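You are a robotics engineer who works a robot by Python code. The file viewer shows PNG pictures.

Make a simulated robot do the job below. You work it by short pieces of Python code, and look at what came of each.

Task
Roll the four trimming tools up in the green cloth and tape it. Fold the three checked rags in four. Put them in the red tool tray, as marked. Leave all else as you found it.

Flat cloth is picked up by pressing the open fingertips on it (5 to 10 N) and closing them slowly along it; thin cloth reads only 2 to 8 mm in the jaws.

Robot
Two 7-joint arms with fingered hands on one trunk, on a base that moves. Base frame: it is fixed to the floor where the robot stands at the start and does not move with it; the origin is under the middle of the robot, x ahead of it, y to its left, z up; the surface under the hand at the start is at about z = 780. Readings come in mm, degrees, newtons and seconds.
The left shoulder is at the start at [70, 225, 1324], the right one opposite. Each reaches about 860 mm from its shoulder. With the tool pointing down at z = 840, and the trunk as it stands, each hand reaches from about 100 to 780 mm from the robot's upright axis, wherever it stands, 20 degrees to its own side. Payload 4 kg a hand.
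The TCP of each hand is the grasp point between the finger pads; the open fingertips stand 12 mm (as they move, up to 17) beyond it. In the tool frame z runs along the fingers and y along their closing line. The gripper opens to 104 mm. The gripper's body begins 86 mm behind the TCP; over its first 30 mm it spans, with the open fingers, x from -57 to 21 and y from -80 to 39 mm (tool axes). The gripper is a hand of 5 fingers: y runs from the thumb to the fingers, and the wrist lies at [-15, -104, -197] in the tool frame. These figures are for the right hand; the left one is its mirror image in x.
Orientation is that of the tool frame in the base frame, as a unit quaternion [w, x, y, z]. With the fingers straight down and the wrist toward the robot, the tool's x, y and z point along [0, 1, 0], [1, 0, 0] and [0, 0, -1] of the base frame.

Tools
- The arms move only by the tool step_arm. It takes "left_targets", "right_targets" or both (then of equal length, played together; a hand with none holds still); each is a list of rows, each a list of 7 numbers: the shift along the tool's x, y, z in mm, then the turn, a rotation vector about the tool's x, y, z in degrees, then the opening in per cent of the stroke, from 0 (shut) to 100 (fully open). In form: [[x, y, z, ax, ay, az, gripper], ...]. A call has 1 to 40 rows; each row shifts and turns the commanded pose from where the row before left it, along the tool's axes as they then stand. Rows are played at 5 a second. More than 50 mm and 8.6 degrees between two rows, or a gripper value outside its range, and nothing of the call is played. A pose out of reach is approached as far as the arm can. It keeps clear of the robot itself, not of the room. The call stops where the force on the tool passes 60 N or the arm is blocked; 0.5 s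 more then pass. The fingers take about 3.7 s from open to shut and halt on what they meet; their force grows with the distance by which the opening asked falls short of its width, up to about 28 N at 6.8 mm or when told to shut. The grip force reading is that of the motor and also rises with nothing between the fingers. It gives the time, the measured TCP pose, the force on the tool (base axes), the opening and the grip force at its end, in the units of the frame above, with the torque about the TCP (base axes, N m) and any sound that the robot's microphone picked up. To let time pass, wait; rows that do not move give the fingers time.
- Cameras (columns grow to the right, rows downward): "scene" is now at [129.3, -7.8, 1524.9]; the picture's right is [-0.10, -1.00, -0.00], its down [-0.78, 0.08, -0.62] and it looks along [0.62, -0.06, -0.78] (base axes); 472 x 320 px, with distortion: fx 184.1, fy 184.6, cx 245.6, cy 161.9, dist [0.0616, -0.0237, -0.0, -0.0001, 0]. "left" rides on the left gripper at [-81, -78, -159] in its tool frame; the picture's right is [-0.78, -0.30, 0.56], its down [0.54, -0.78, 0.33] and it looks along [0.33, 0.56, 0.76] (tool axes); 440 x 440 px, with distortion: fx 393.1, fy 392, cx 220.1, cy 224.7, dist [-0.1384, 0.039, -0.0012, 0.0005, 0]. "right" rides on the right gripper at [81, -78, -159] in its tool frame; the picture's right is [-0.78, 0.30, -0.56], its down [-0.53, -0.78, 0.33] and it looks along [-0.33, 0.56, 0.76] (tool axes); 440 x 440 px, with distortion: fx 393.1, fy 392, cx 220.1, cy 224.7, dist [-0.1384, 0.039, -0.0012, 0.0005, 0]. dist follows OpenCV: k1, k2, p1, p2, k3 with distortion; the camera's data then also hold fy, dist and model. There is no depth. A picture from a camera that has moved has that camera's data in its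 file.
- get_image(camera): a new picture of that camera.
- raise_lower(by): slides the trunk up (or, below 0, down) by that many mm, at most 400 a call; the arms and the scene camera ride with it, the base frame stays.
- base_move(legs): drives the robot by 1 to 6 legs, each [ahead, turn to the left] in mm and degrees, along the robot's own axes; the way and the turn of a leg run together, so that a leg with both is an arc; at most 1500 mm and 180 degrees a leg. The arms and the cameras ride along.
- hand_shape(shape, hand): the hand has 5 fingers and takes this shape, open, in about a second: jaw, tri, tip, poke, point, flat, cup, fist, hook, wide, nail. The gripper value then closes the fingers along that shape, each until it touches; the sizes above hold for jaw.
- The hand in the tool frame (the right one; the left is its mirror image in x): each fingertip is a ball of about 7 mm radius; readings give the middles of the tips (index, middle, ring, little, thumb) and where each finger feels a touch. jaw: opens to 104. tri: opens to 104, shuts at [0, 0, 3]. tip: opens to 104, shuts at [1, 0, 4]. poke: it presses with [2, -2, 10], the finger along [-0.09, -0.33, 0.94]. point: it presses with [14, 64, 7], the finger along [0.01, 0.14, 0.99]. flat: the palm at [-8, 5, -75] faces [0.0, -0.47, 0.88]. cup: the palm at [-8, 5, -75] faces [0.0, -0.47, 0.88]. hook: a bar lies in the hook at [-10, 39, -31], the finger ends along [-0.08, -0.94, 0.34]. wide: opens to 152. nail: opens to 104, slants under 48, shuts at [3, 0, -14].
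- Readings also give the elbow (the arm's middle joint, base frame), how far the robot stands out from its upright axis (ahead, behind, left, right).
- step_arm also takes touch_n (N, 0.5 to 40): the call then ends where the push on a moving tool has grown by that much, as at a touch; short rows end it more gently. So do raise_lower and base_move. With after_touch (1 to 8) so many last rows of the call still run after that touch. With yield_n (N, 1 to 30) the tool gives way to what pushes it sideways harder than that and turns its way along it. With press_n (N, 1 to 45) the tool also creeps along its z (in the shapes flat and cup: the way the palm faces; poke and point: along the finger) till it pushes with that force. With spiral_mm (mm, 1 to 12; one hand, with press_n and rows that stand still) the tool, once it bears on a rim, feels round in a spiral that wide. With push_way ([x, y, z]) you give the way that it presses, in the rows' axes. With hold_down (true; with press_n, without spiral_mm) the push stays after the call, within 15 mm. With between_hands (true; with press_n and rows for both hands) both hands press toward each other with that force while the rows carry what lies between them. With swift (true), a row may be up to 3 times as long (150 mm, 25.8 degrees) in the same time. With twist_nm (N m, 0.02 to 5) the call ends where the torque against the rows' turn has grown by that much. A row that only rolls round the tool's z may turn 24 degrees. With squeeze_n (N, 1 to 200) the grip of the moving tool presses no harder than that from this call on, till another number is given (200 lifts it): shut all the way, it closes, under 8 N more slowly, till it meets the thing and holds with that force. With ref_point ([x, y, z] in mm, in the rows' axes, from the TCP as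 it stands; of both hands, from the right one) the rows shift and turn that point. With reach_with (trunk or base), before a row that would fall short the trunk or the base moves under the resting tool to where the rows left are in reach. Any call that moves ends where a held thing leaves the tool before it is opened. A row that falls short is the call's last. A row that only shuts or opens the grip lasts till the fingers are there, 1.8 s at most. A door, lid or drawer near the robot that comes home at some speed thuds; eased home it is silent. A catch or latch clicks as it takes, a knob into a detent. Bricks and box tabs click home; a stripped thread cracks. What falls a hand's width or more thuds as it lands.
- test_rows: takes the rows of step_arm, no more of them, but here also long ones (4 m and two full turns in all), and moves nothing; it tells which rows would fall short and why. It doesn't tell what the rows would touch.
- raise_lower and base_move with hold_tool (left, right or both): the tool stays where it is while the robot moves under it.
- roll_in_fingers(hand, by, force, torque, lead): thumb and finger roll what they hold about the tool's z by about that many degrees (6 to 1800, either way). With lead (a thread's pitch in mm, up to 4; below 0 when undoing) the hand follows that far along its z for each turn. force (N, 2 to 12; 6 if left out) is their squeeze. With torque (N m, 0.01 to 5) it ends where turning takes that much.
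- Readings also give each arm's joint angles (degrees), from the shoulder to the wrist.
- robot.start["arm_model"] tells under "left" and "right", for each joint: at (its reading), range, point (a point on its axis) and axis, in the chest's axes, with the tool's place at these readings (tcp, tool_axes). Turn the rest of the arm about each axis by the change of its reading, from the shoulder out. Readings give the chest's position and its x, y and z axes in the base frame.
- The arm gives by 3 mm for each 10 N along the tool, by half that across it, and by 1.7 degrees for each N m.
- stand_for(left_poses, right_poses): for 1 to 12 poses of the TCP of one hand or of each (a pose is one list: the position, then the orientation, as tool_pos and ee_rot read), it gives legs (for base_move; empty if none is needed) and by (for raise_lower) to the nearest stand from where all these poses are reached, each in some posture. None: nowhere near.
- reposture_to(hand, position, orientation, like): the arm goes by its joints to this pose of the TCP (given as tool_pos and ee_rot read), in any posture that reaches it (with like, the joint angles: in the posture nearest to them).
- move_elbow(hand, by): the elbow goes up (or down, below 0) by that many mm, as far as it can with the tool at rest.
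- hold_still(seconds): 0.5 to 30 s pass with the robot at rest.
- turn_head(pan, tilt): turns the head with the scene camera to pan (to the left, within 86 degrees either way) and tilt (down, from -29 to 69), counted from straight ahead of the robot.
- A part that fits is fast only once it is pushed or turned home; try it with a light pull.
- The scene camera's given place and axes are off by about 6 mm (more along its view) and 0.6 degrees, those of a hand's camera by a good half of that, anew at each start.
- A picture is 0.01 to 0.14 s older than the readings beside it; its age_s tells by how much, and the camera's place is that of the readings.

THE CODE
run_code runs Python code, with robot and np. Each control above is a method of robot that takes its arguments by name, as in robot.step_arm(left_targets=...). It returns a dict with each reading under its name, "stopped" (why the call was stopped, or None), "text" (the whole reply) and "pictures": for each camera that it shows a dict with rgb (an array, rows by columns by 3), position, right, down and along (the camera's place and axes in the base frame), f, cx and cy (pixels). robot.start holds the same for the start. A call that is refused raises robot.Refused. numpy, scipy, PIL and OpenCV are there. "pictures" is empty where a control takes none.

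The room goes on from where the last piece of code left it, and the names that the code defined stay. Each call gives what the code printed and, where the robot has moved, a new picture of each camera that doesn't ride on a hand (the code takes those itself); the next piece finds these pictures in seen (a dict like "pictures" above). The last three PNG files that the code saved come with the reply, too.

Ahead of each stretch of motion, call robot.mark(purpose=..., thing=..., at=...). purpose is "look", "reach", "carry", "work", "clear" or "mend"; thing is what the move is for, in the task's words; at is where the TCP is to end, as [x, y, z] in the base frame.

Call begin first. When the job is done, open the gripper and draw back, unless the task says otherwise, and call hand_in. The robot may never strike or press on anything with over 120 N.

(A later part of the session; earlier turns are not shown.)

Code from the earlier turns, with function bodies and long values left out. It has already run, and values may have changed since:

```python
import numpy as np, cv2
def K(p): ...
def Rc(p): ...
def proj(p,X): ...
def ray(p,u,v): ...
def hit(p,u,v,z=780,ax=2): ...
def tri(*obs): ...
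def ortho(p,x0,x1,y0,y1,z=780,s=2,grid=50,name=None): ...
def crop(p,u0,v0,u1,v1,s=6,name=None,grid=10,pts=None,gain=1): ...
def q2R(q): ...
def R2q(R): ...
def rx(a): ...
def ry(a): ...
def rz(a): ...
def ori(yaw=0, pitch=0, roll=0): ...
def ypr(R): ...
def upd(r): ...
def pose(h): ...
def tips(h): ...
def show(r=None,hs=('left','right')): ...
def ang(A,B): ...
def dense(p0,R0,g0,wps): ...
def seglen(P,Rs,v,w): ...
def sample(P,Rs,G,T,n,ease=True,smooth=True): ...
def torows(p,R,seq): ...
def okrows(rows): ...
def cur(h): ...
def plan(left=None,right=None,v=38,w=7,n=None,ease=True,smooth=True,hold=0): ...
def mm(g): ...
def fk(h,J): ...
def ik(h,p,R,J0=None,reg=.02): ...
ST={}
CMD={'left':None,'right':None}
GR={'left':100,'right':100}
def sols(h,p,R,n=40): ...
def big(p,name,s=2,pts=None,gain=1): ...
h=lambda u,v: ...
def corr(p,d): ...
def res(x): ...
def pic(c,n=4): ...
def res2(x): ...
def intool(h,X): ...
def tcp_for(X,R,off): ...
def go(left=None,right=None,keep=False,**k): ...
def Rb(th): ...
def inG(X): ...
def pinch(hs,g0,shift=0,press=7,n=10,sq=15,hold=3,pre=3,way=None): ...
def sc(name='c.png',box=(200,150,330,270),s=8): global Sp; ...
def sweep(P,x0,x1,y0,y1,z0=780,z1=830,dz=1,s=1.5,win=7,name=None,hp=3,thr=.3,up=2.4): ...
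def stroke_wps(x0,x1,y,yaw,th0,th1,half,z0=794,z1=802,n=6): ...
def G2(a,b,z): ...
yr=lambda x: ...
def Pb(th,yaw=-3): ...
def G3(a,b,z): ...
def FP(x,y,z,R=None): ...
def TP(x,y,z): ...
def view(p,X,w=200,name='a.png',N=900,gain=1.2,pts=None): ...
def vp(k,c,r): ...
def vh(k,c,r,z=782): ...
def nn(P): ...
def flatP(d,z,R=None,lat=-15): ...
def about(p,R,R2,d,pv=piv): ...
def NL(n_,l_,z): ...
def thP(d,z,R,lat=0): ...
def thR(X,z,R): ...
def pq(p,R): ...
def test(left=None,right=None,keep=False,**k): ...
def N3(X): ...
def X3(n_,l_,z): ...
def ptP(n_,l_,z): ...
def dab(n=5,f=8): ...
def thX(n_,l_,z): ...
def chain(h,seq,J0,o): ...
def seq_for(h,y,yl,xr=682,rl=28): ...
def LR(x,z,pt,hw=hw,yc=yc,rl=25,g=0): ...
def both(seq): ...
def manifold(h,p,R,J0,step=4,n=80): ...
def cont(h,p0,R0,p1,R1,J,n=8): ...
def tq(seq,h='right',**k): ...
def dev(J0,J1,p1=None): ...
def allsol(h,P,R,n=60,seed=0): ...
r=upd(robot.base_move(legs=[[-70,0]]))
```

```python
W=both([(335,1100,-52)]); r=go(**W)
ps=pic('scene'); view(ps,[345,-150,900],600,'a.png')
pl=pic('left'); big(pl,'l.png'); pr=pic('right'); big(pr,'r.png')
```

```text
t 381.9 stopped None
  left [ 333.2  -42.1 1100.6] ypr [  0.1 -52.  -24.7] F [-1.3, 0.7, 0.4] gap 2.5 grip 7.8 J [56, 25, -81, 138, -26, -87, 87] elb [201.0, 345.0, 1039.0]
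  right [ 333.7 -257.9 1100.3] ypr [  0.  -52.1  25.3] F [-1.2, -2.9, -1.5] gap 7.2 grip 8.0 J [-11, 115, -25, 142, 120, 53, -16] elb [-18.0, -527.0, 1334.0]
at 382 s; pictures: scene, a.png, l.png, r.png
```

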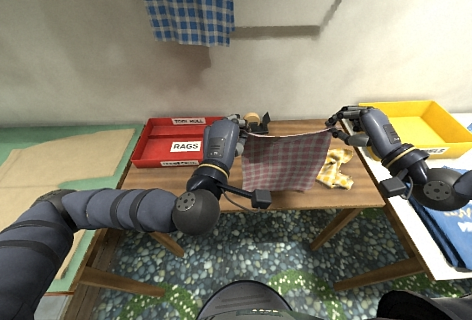

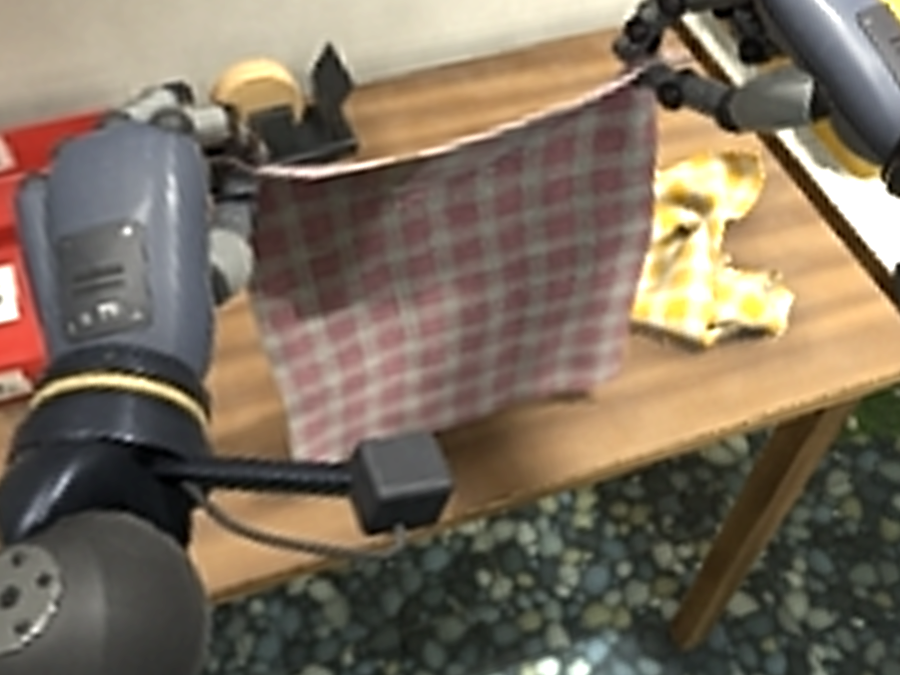

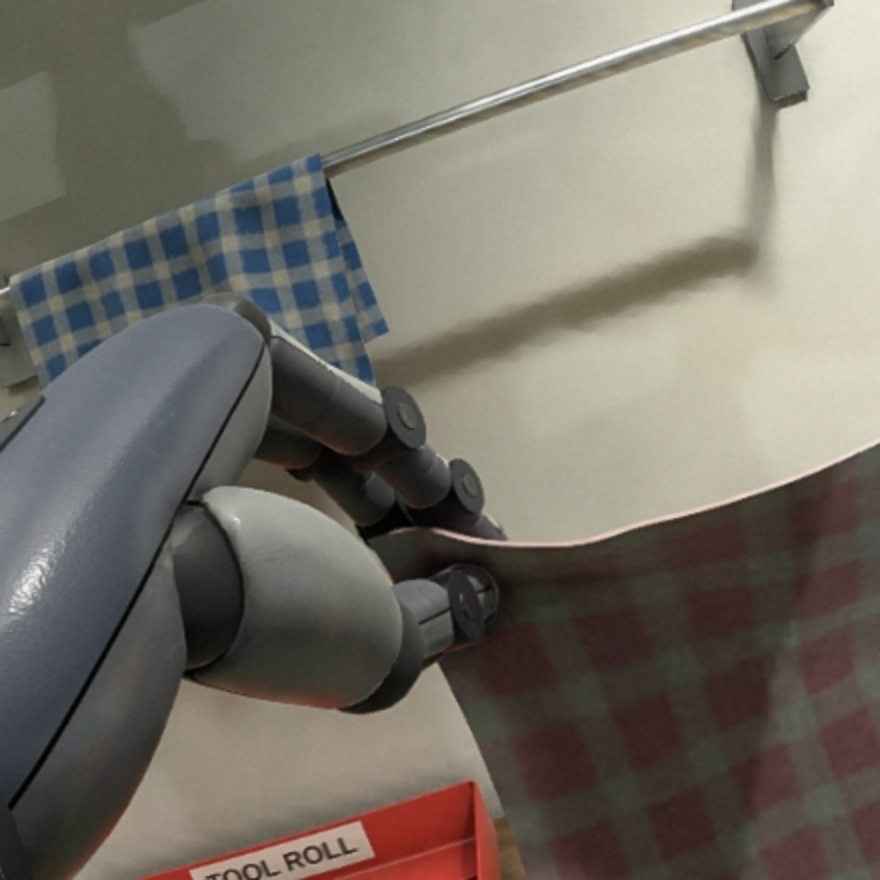

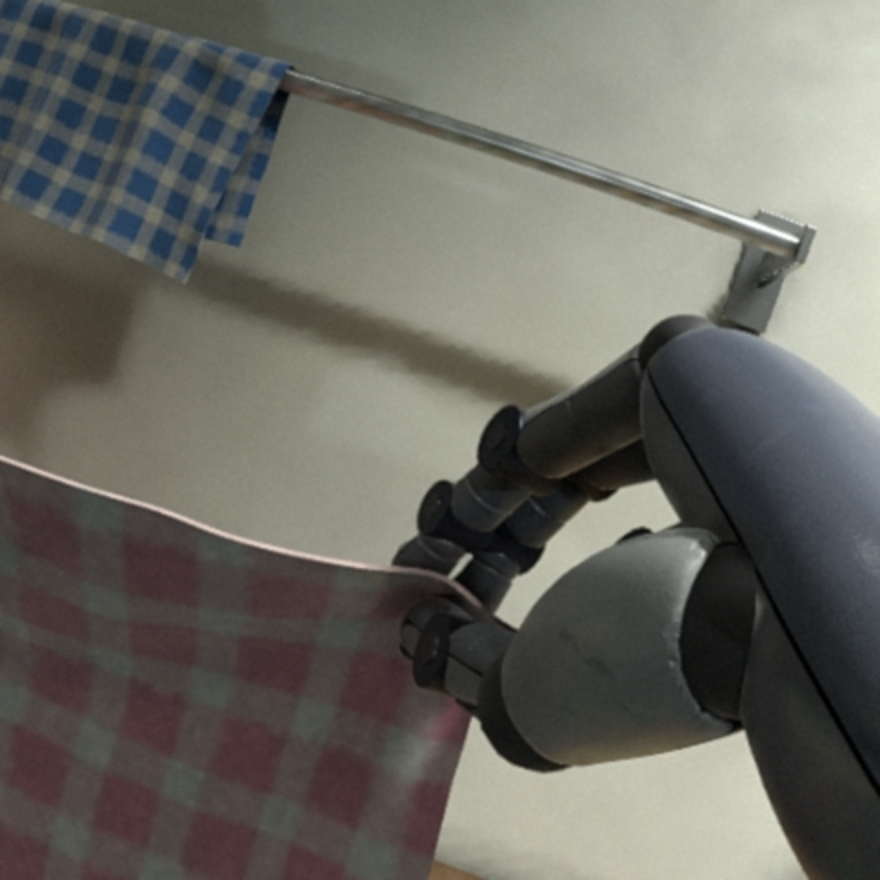

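```python
for z in(790,800,810): print(z,vh('a',292,460,z),vh('a',618,378,z),vh('a',480,412,z))
print(vh('a',588,396,781))
seq=[(350,1075,-50),(400,1020,-48),(490,940,-45)]
for hh in('left','right'):
    for k in CMD: CMD[k]=None
    tq(seq,hh)
```

```text
790 [360.  -29.9 790. ] [ 331.9 -288.1  790. ] [ 344.8 -175.3  790. ]
800 [354.2 -29.6 800. ] [ 326.6 -283.5  800. ] [ 339.3 -172.5  800. ]
810 [348.4 -29.2 810. ] [ 321.2 -279.   810. ] [ 333.7 -169.8  810. ]
[ 330.8 -262.2  781. ]
5 every row is in reach
5 every row is in reach
at 382 s; pictures: scene
```

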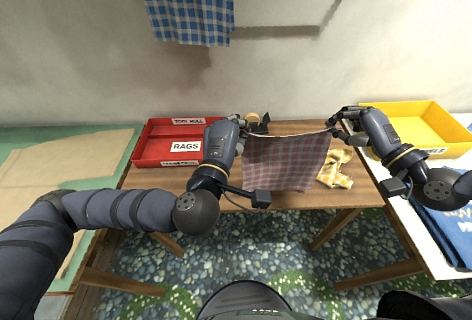

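```python
robot.mark(purpose='work',thing='pink checked rag',at=[500,-150,930])
W=both([(343,1082,-51),(375,1056,-49),(440,992,-46),(500,930,-42)]); r=go(**W,v=22)
ps=pic('scene'); view(ps,[430,-150,820],520,'a.png')
pl=pic('left'); big(pl,'l.png'); pr=pic('right'); big(pr,'r.png')
```

```text
t 386.5 stopped None
  left [500.5 -42.4 930.3] ypr [  0.1 -42.1 -25.2] F [-0.4, 0.2, 1.6] gap 2.5 grip 8.4 J [53, 24, -82, 96, -28, -51, 108] elb [191.0, 341.0, 1023.9]
  right [ 500.2 -259.3  930.7] ypr [  0.  -42.3  24.9] F [-1.4, -2.4, -2.7] gap 7.2 grip 7.8 J [35, 61, -58, 99, 130, 15, -46] elb [47.0, -506.0, 1071.0]
at 387 s; pictures: scene, a.png, l.png, r.png
```

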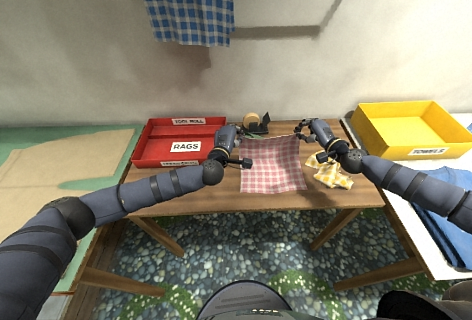

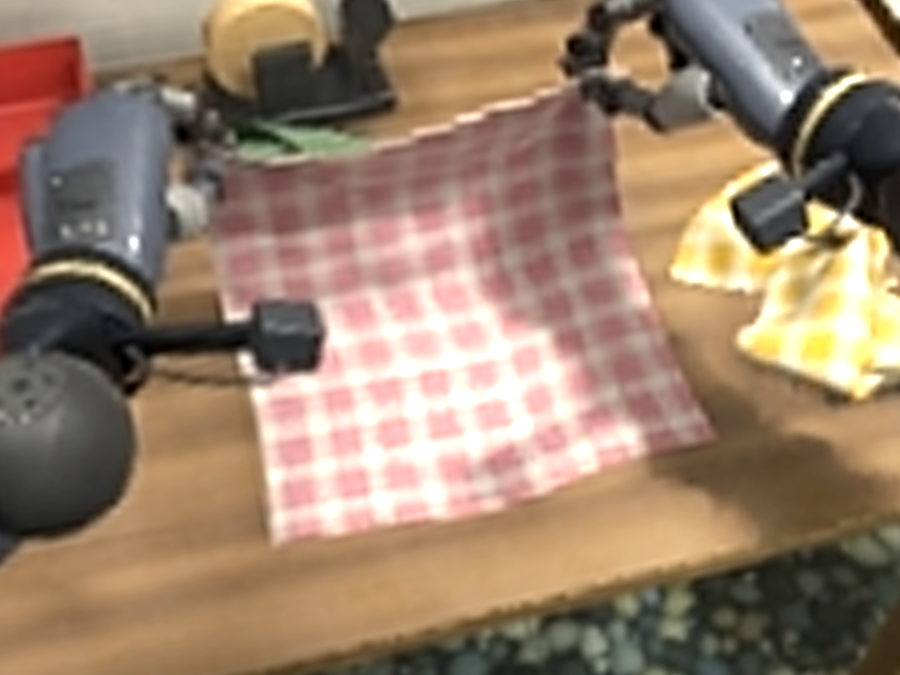

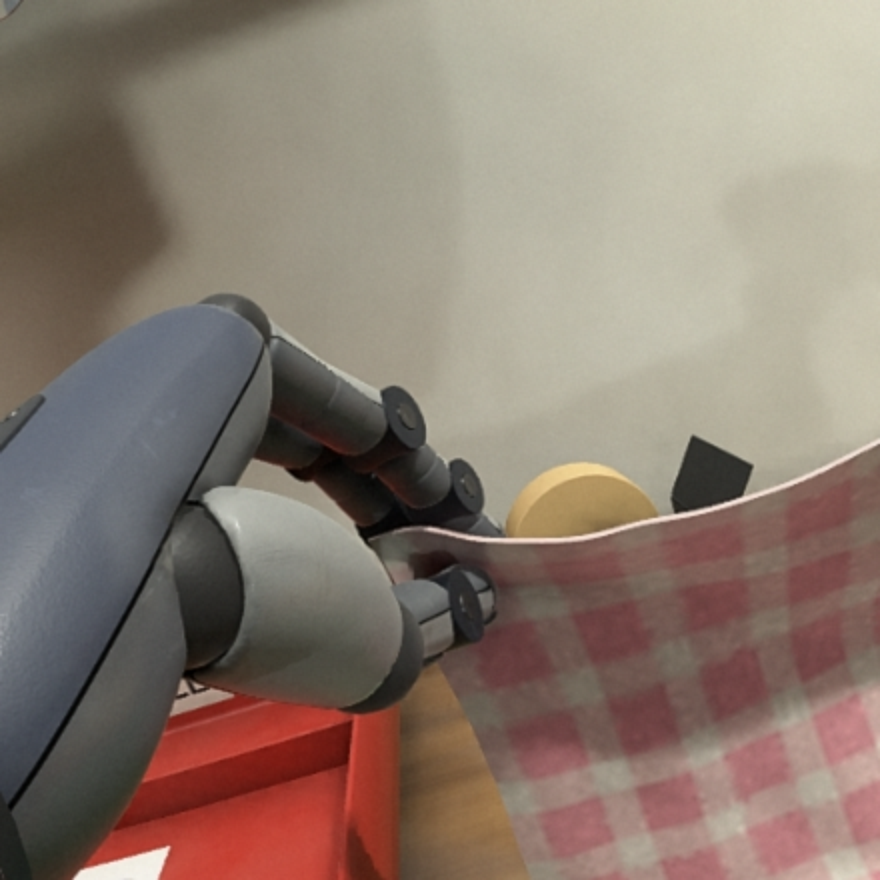

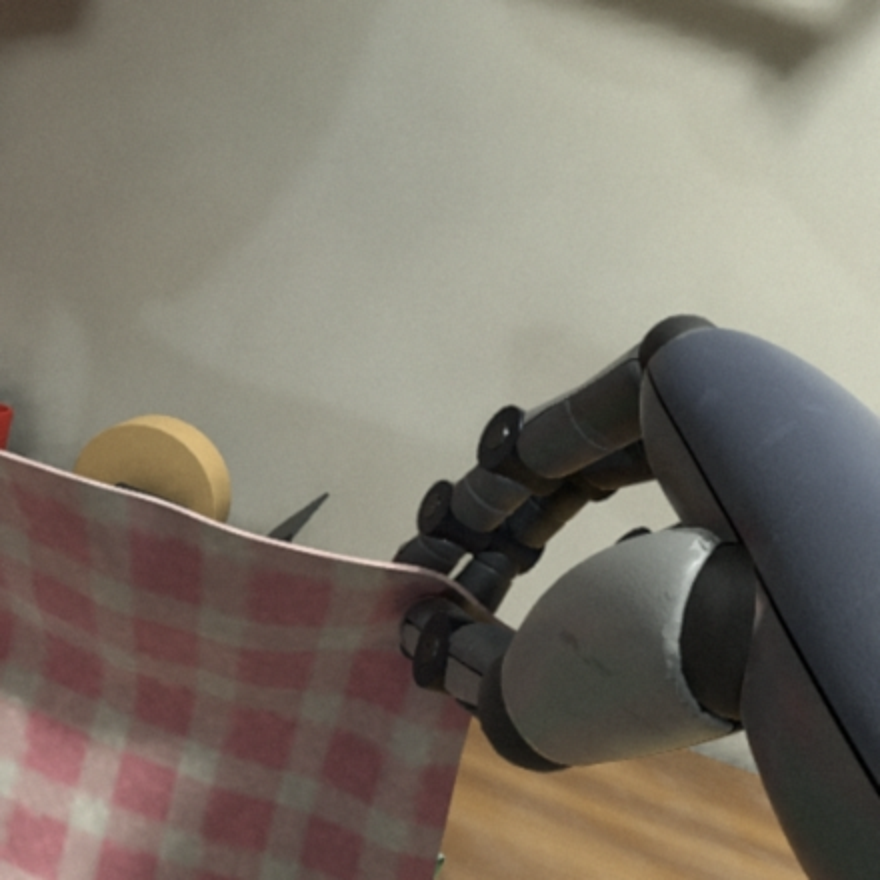

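```python
print(vh('a',272,545,783),vh('a',717,438,783),vh('a',480,512,783),vh('a',255,400,783),vh('a',655,320,783))
ortho(ps,280,600,-350,50,z=783,s=2.5,name='o.png')
```

```text
[351.6 -21.9 783. ] [ 338.2 -282.8  783. ] [ 335.2 -136.4  783. ] [448.7 -34.9 783. ] [ 429.5 -284.3  783. ]
at 387 s; pictures: o.png
```

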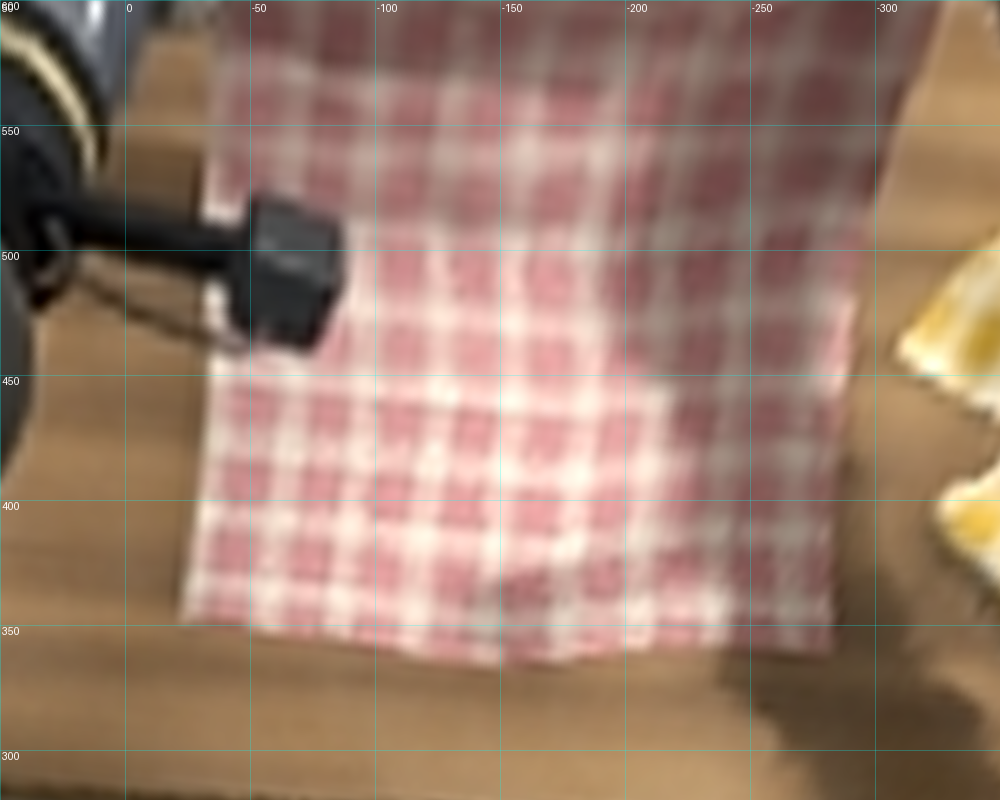

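```python
robot.mark(purpose='work',thing='pink checked rag',at=[366,-152,806])
L=[((450,-43,897),ori(0,-44,-25),0),((398,-43,840),ori(-2,-46,-25),0),((373,-43,807),ori(-3,-47,-25),0)]
Rr=[((443,-260,897),ori(0,-44,25),0),((387,-261,840),ori(-2,-46,25),0),((360,-261,807),ori(-3,-47,25),0)]
t=test(left=L,right=Rr)
if 'every row' in t['text']:
    r=go(left=L,right=Rr,v=20)
    ps=pic('scene'); view(ps,[420,-150,790],420,'a.png')
    pl=pic('left'); big(pl,'l.png'); pr=pic('right'); big(pr,'r.png')
```

```text
7 rows: every row is in reach
left fingertips at the last pose, as now bent (base frame): [[376.0, -53.0, 813.0], [383.0, -37.0, 809.0], [336.0, 10.0, 837.0], [337.0, 23.0, 837.0], [371.0, -45.0, 804.0]]
right fingertips at the last pose, as now bent (base frame): [[364.0, -252.0, 814.0], [369.0, -268.0, 809.0], [318.0, -309.0, 839.0], [317.0, -321.0, 837.0], [355.0, -260.0, 803.0]]
t 389.7 stopped None
  left [373.2 -42.7 807.4] ypr [ -2.8 -46.9 -25. ] F [1.3, 3.0, 0.5] gap 2.5 grip 8.8 J [35, 26, -91, 96, -61, -57, 125] elb [116.0, 349.0, 955.0]
  right [ 359.2 -260.2  807.3] ypr [ -2.8 -46.7  24.9] F [-1.5, -3.2, -1.3] gap 7.2 grip 7.5 J [3, 61, -53, 102, 86, 38, -18] elb [-38.0, -505.0, 1033.0]
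at 390 s; pictures: scene, a.png, l.png, r.png
```

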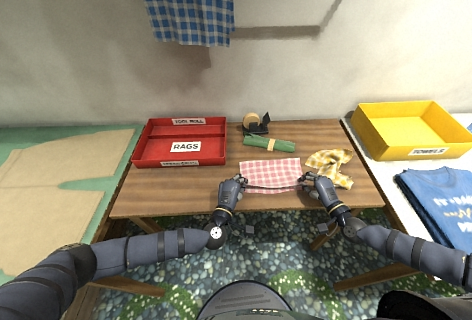

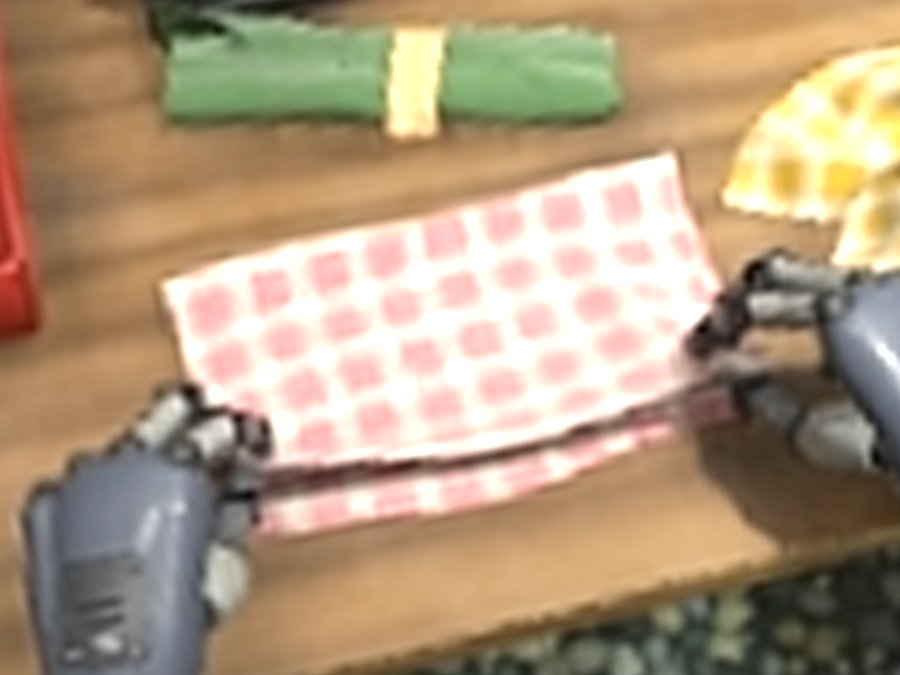

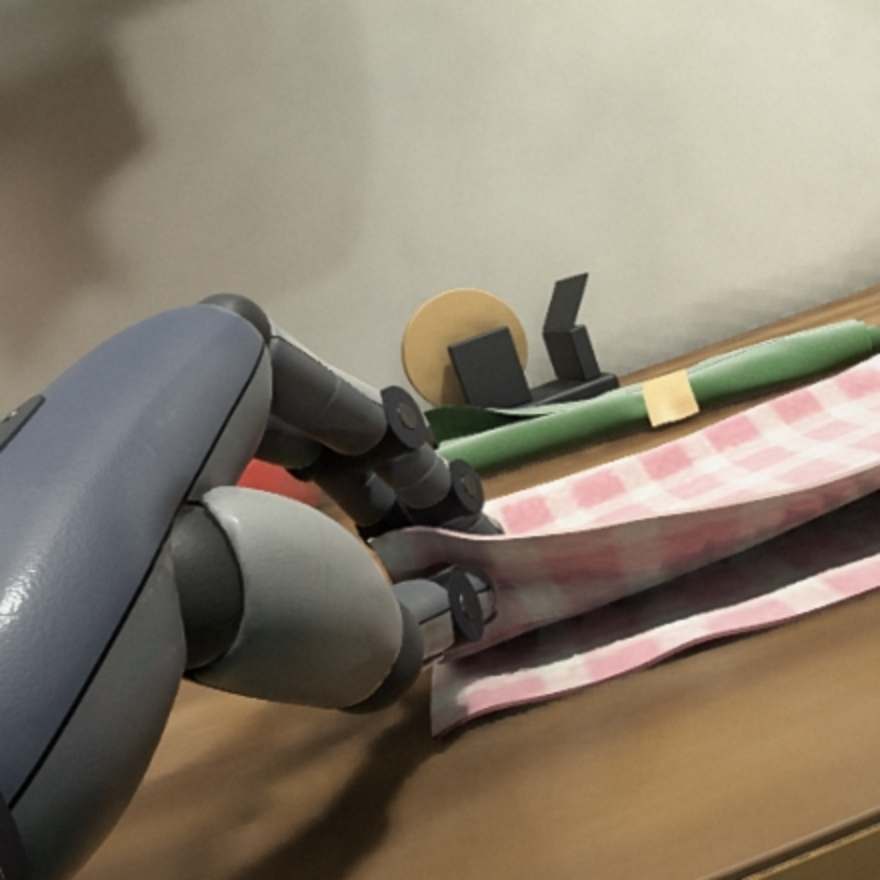

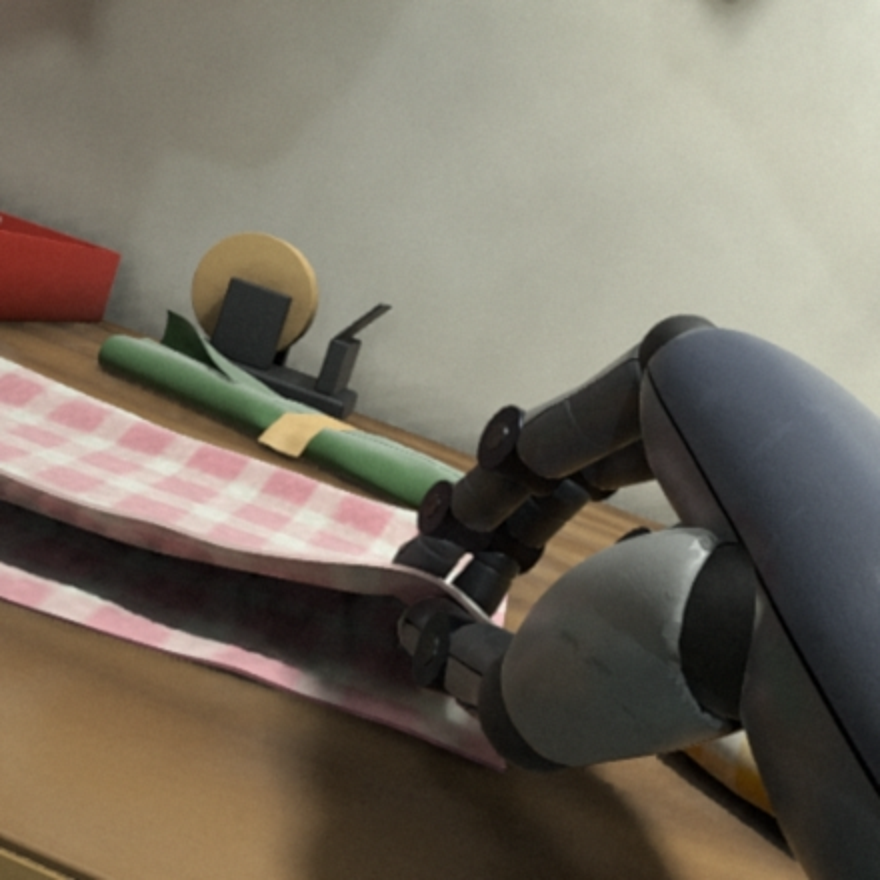

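```python
print(hit(pl,*h(435,737),782).round(),hit(pr,*h(503,768),782).round())
for q in[(600,683),(700,645),(870,592)]: print('bl',hit(pl,*h(*q),782).round())
for q in[(10,606),(150,645),(300,700)]: print('br',hit(pr,*h(*q),782).round())
# top edge: intersect hand-cam rays with the scene-cam edge
E=[(280,470),(350,466),(430,457),(500,443),(580,422),(660,395)]
for z in(800,810,820,830): print(z,[vh('a',*e,z)[:2].round().tolist() for e in E]); print('    l',[hit(pl,*h(*q),z)[:2].round().tolist() for q in[(540,537),(700,517),(870,472)]],' r',[hit(pr,*h(*q),z)[:2].round().tolist() for q in[(5,474),(150,520),(330,562)]])
print('fold',vh('a',162,282,795),vh('a',675,153,795))
```

```text
[351. -25. 782.] [ 340. -284.  782.]
bl [346. -65. 782.]
bl [345. -89. 782.]
bl [ 336. -128.  782.]
br [ 333. -169.  782.]
br [ 339. -200.  782.]
br [ 339. -236.  782.]
800 [[370.0, -55.0], [362.0, -84.0], [355.0, -119.0], [352.0, -150.0], [351.0, -187.0], [353.0, -227.0]]
    l [[406.0, -71.0], [373.0, -108.0], [357.0, -148.0]]  r [[360.0, -147.0], [366.0, -184.0], [382.0, -230.0]]
810 [[364.0, -54.0], [356.0, -83.0], [349.0, -117.0], [346.0, -148.0], [345.0, -184.0], [347.0, -223.0]]
    l [[375.0, -67.0], [347.0, -98.0], [333.0, -132.0]]  r [[335.0, -160.0], [340.0, -192.0], [354.0, -231.0]]
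820 [[358.0, -54.0], [350.0, -82.0], [343.0, -115.0], [340.0, -146.0], [339.0, -182.0], [341.0, -219.0]]
    l [[345.0, -62.0], [321.0, -88.0], [309.0, -117.0]]  r [[310.0, -173.0], [315.0, -200.0], [326.0, -233.0]]
830 [[352.0, -53.0], [344.0, -81.0], [338.0, -113.0], [335.0, -143.0], [334.0, -178.0], [335.0, -216.0]]
    l [[314.0, -57.0], [295.0, -78.0], [286.0, -102.0]]  r [[286.0, -186.0], [289.0, -208.0], [299.0, -235.0]]
fold [490.9 -30.1 795. ] [ 487.9 -293.1  795. ]
at 390 s; pictures: none, as the robot has not moved
```

```python
robot.mark(purpose='clear',thing='pink checked rag',at=[300,-152,850])
RL=ori(-3,-47,-25); RR=ori(-3,-47,25)
pL=np.array([367,-43,804.]); pR=np.array([354,-261,804.])
r=go(left=[(pL,RL,0)],right=[(pR,RR,0)],n=2,quiet=True)
r=go(left=[(pL+RL[:,1]*10,RL,22)],right=[(pR+RR[:,1]*10,RR,22)],n=4,keep=True,ease=False,quiet=True)
L=[(pL+RL[:,1]*10+[-35,4,2],RL,22),((290,-20,860),ori(-3,-42,-25),30)]
Rr=[(pR+RR[:,1]*10+[-35,-4,2],RR,22),((280,-290,860),ori(-3,-42,25),30)]
t=test(left=L,right=Rr)
if 'every row' in t['text']:
    r=go(left=L,right=Rr,v=20)
    ps=pic('scene'); ortho(ps,280,600,-350,50,z=787,s=2.5,name='o.png')
    pl=pic('left'); big(pl,'l.png'); pr=pic('right'); big(pr,'r.png')
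```

```text
3 rows: every row is in reach
left fingertips at the last pose, as now bent (base frame): [[302.0, -30.0, 872.0], [308.0, -14.0, 866.0], [261.0, 28.0, 884.0], [259.0, 42.0, 885.0], [277.0, -20.0, 845.0]]
right fingertips at the last pose, as now bent (base frame): [[294.0, -281.0, 873.0], [298.0, -297.0, 867.0], [247.0, -334.0, 885.0], [244.0, -347.0, 886.0], [268.0, -288.0, 846.0]]
t 393.9 stopped None
  left [289.8 -19.6 859.3] ypr [ -3.1 -42.2 -25. ] F [0.4, 1.0, 1.1] gap 28.9 grip 0.0 J [31, 34, -93, 119, -54, -66, 111] elb [89.0, 395.0, 964.0]
  right [ 280.3 -289.4  861.5] ypr [ -2.8 -41.8  25.1] F [-1.6, -1.2, -2.1] gap 29.8 grip 0.2 J [-9, 81, -52, 120, 95, 47, -19] elb [-59.0, -548.0, 1138.0]
at 394 s; pictures: scene, o.png, l.png, r.png
```

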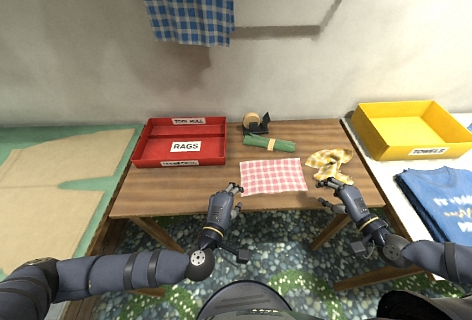

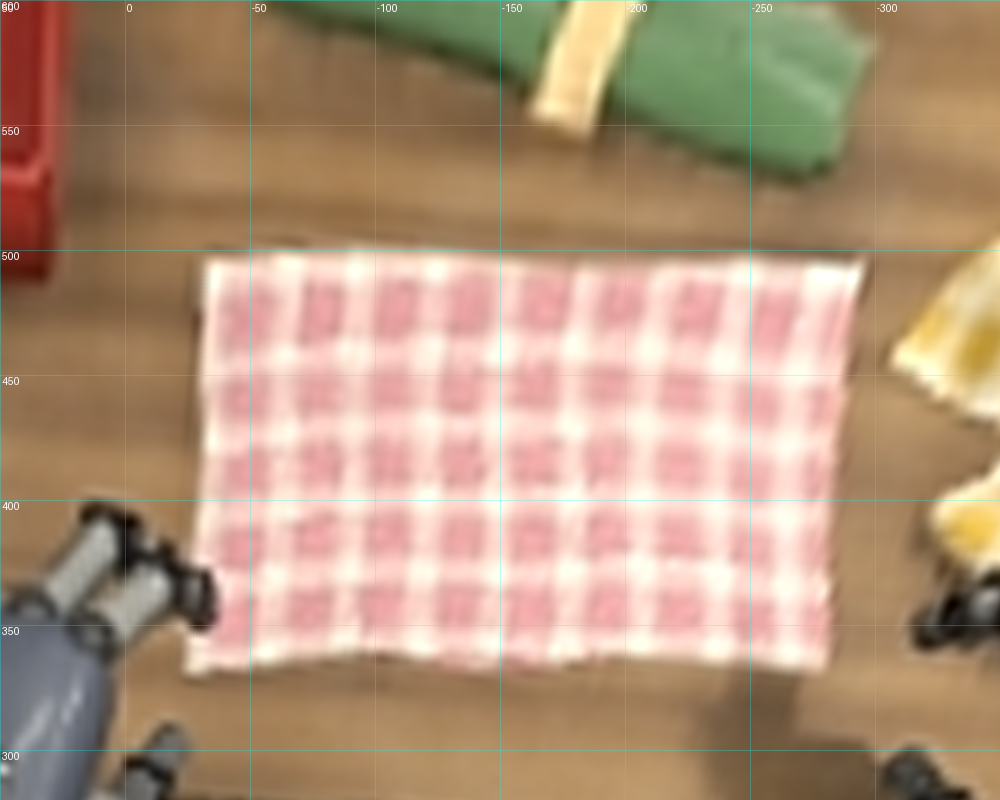

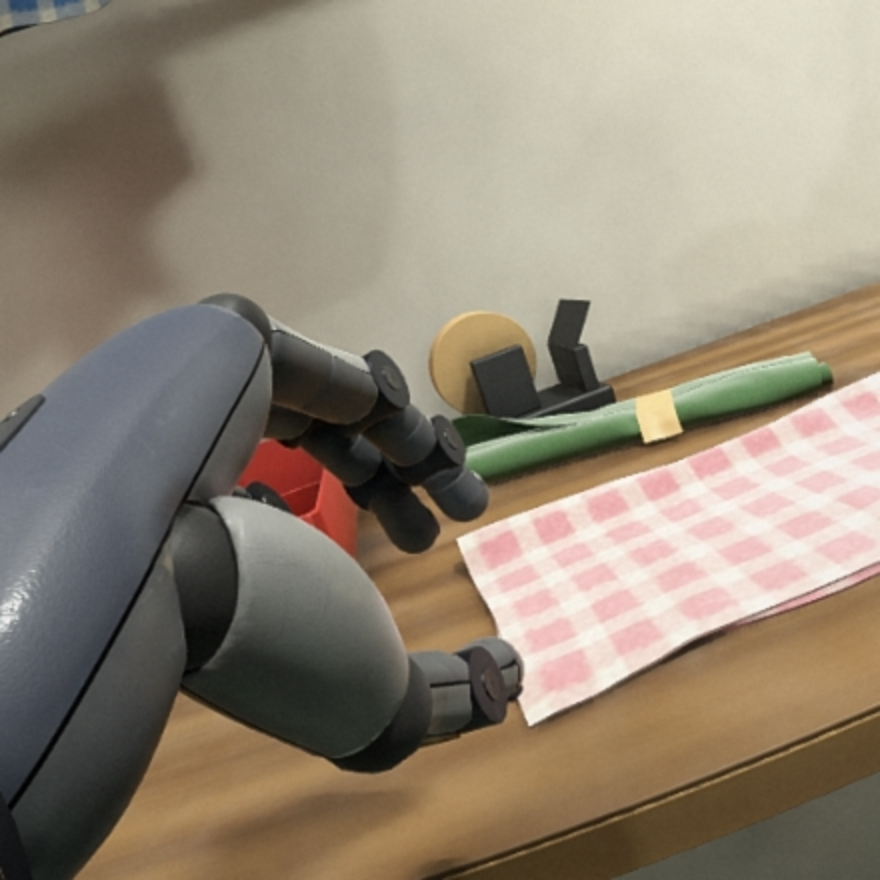

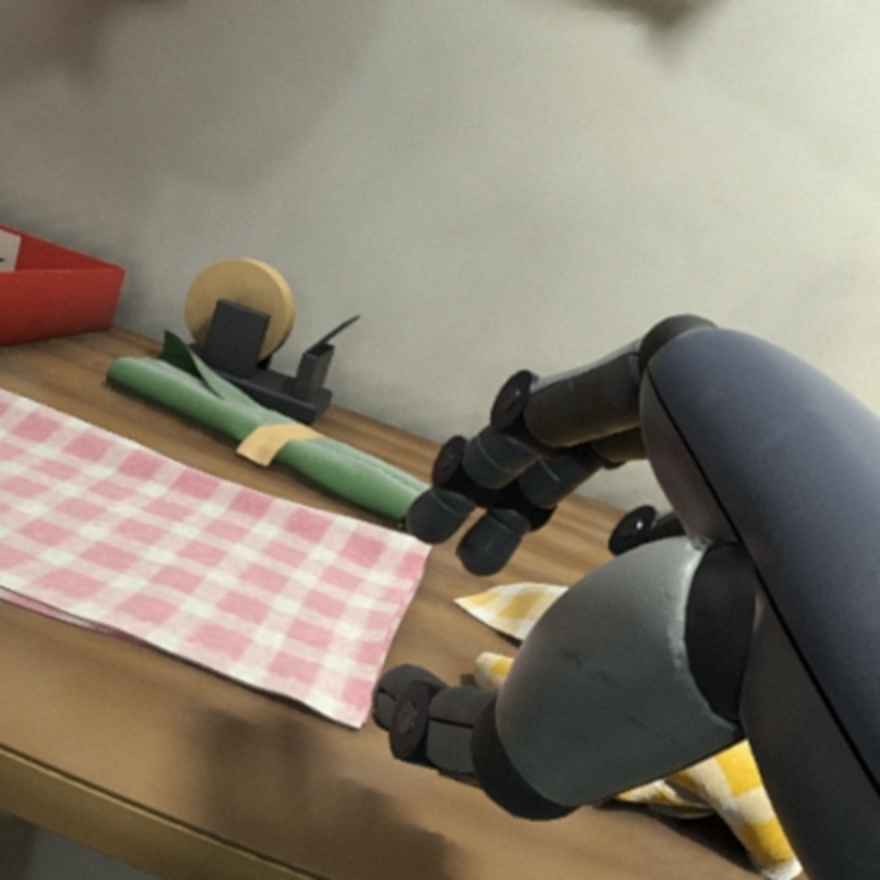

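```python
print(ST['robot x, y, heading'])
def T(hh,seq,dx=0):
    for k in CMD: CMD[k]=None
    W=[(np.array(p,float)-[dx,0,0],R,g) for p,R,g in seq]
    rows,_=plan(**{hh:W},v=120,w=20,ease=False)
    t=robot.test_rows(**{hh+'_targets':rows[hh][:40]})['text'].split('\n')[0]; print(hh,dx,len(rows[hh]),t[:260])
for dx in(160,200,242):
    T('left',[((416,-157,900),ori(-92,1.5,0),60),((416,-157,790),ori(-92,1.5,0),60),((416,-157,960),ori(-92,0,0),0),((520,120,990),ori(-3,0,0),0),((530,120,915),ori(-3,0,0),0),((645,120,810),ori(-3,35,0),0)],dx)
T('right',[((500,-330,1000),ori(0,-70,22),45),((640,-5,1145),ori(0,-135,20),45),((682,-5,1188),ori(0,-135,20),45),((600,-60,1200),ori(0,-100,25),0),((580,-258,1130),ori(0,-52,25),0)],242)
```

```text
[-129.4, -0.2, -0.1]
left 160 49 every row is in reach
left 200 49 every row is in reach
left 242 49 every row is in reach
right 242 31 right hand would fall short: row 27, 28, 29 (row 27: joint 4 at its end (1 is at the shoulder); short by 15.0 mm and 4.0 degrees; another posture of the arm reaches the last pose; with reach_with the robot looks for a place from which the rows are in reach)
at 394 s; pictures: scene
```

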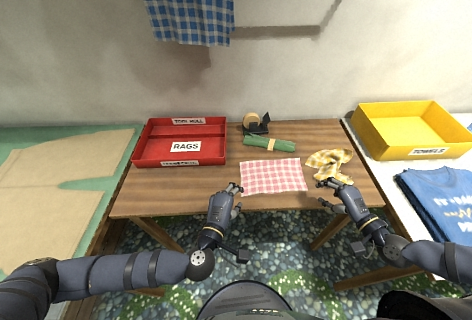

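```python
RP=ori(-92,1.5,0)
C=np.array([416,-157.5])
L=[((340,-60,900),ori(-40,-22,-12),45),((412,-150,865),ori(-85,0,0),60),((C[0]-2,C[1],825),RP,60)]
Rr=[((260,-320,905),ori(0,-48,25),45),((250,-350,950),ori(0,-55,24),45),((250,-370,980),ori(0,-60,22),45)]
t=test(left=L,right=Rr)
if 'every row' in t['text']:
    robot.mark(purpose='reach',thing='pink checked rag',at=[414,-157,793])
    r=go(left=L,right=Rr)
    pl=pic('left'); big(pl,'l.png'); print(tips('left').round())
```

```text
16 rows: every row is in reach
left fingertips at the last pose, as now bent (base frame): [[404.0, -179.0, 820.0], [422.0, -180.0, 820.0], [439.0, -153.0, 880.0], [451.0, -151.0, 887.0], [416.0, -134.0, 822.0]]
right fingertips at the last pose, as now bent (base frame): [[261.0, -360.0, 998.0], [267.0, -376.0, 995.0], [210.0, -414.0, 994.0], [208.0, -427.0, 995.0], [241.0, -369.0, 958.0]]
t 397.6 stopped None
  left [ 414.6 -157.3  825.2] ypr [-91.9   1.6  -0.1] F [-0.2, 0.4, 0.5] gap 62.7 grip 0.1 J [92, -15, -143, 50, -3, 34, 104] elb [258.0, 128.0, 1200.0]
  right [ 249.5 -370.6  979.8] ypr [ -0.  -60.   22.2] F [-1.6, -2.4, -2.9] gap 44.6 grip 0.0 J [-13, 104, -58, 123, 83, 78, -5] elb [-37.0, -549.0, 1264.0]
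[[ 404. -195.  820.]
 [ 422. -195.  819.]
 [ 440. -152.  880.]
 [ 451. -151.  887.]
 [ 416. -119.  824.]]
at 398 s; pictures: scene, l.png
```

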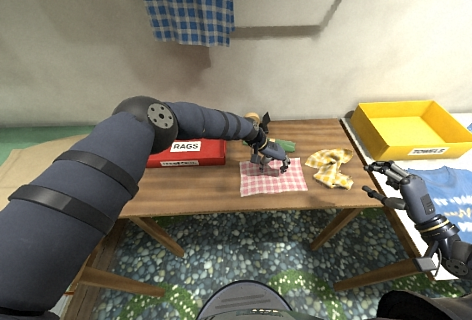

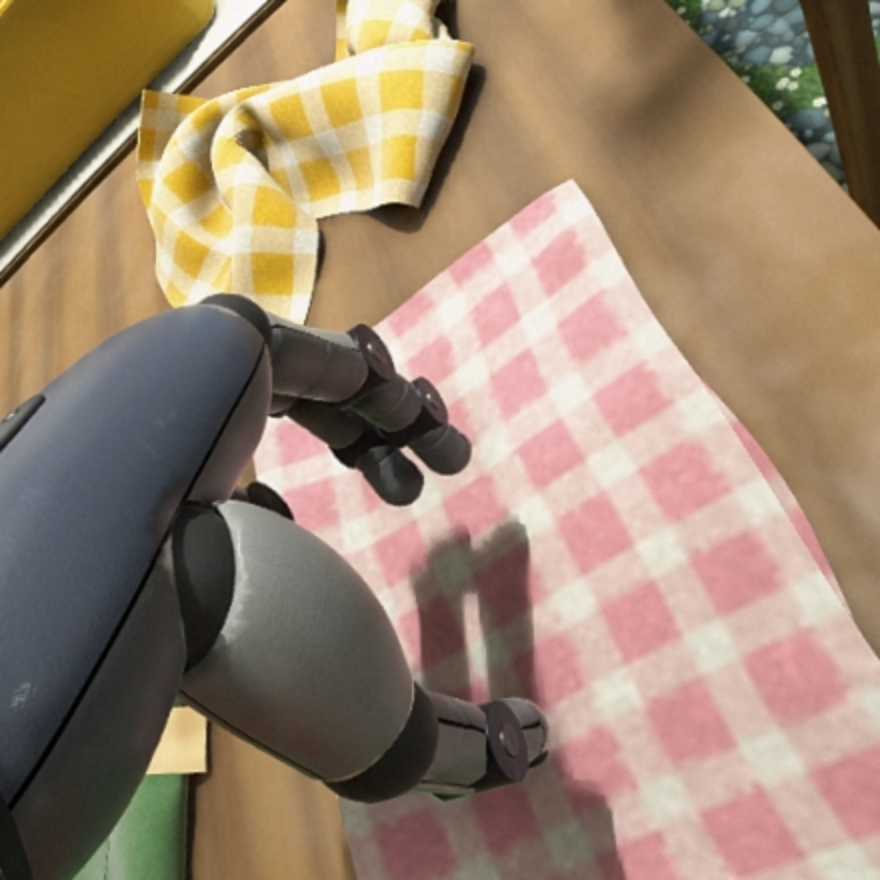

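```python
r=go(left=[((414.5,-157.5,797),RP,60)],n=3,quiet=True)
r=go(left=[((414.5,-157.5,788),RP,60)],n=3,ease=False,touch_n=5); print(tips('left').round())
robot.mark(purpose='work',thing='pink checked rag',at=[414,-157,793])
r=pinch(['left'],60,press=10,n=20,sq=12,pre=3,hold=3); print(tips('left').round())
pl=pic('left'); big(pl,'l.png'); ps=pic('scene'); view(ps,[415,-155,790],420,'a.png')
```

```text
t 399.9 stopped stopped in row 3 (left hand): the force on the tool changed by as much as was asked; the commanded pose now lies on the row's line, as far along as the tool got
  left [ 415.  -158.2  794.1] ypr [-91.9   1.1   0.2] F [-0.3, -0.6, 1.1] gap 63.8 grip 0.1 J [84, -14, -138, 45, -14, 34, 107] elb [256.0, 133.0, 1163.0]
[[ 405. -196.  789.]
 [ 423. -196.  790.]
 [ 440. -153.  849.]
 [ 451. -151.  856.]
 [ 416. -119.  793.]]
t 407.2 stopped None
  left [ 414.4 -159.4  792.1] ypr [-91.9   0.9   0.1] F [-1.0, -0.7, 11.1] gap 3.8 grip 11.6 J [84, -14, -137, 44, -14, 34, 107] elb [255.0, 132.0, 1159.0]
   * left_mean force: [0.01, -0.21, 9.58]
   * right_mean force: [-2.5, -3.33, -2.74]
[[ 406. -166.  789.]
 [ 423. -166.  790.]
 [ 440. -156.  859.]
 [ 452. -157.  863.]
 [ 414. -158.  792.]]
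at 407 s; pictures: scene, l.png, a.png
```

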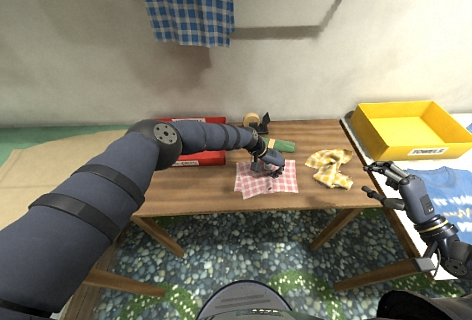

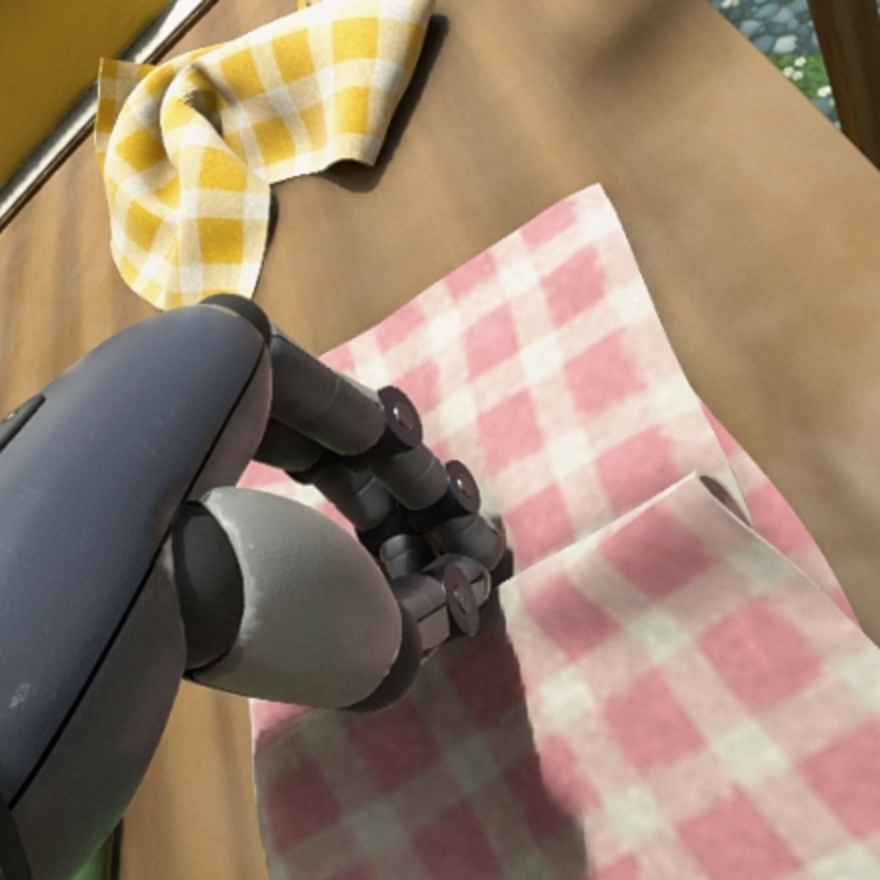

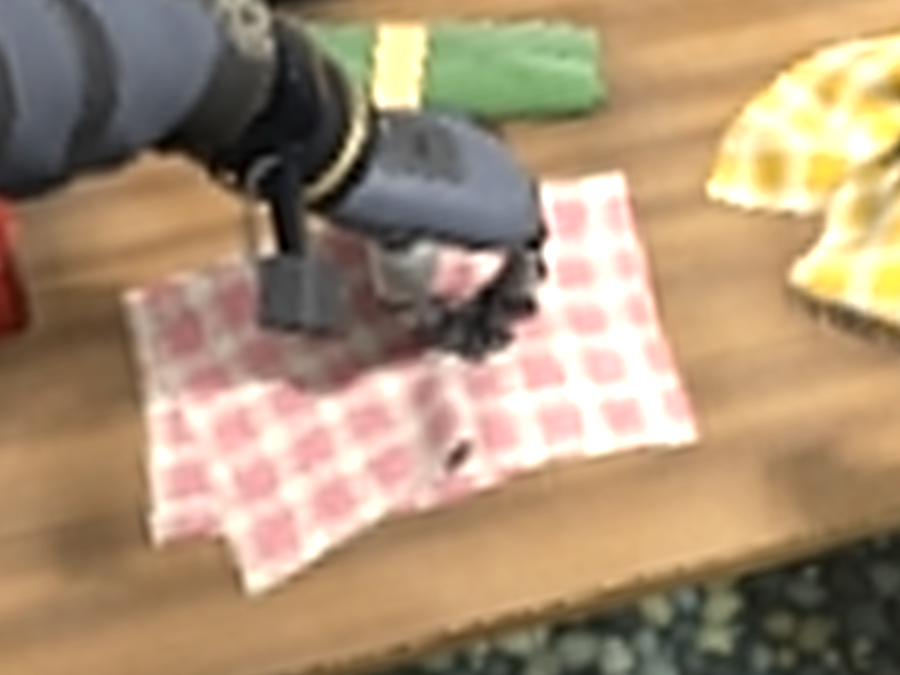

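```python
print([l for l in r['text'].split('\n') if 'touch' in l or 'torque' in l])
robot.mark(purpose='mend',thing='pink checked rag',at=[414,-157,792])
rows=[[0,0,0,0,0,0,64*(i+1)/10] for i in range(10)]+[[0,0,0,0,0,0,64]]*2
r=upd(robot.step_arm(left_targets=rows,press_n=8,hold_down=True)); GR['left']=64; CMD['left']=None; show(r,['left']); print(tips('left').round())
print([l for l in r['text'].split('\n') if 'touch' in l or 'torque' in l])
pl=pic('left'); big(pl,'l.png'); ps=pic('scene'); ortho(ps,280,600,-350,50,z=785,s=2.5,name='o.png')
```

```text
['left_wrist_torque: [-0.28, 0.13, 0.02]', 'right_wrist_torque: [0.22, -0.16, 0.16]']
t 411.9 stopped None
  left [ 414.7 -159.7  792.9] ypr [-91.9   0.6   0.2] F [0.1, -1.9, 6.7] gap 49.4 grip 4.0 J [84, -14, -137, 45, -14, 34, 106] elb [256.0, 133.0, 1160.0]
   * left_mean force: [-0.32, 1.74, 8.56]
   * right_mean force: [-2.57, -2.73, -2.46]
[[ 406. -198.  789.]
 [ 423. -192.  789.]
 [ 438. -154.  854.]
 [ 451. -154.  860.]
 [ 414. -136.  791.]]
['left_wrist_torque: [-0.33, 0.18, 0.05]', 'right_wrist_torque: [0.17, -0.13, -0.07]']
at 412 s; pictures: scene, l.png, o.png
```

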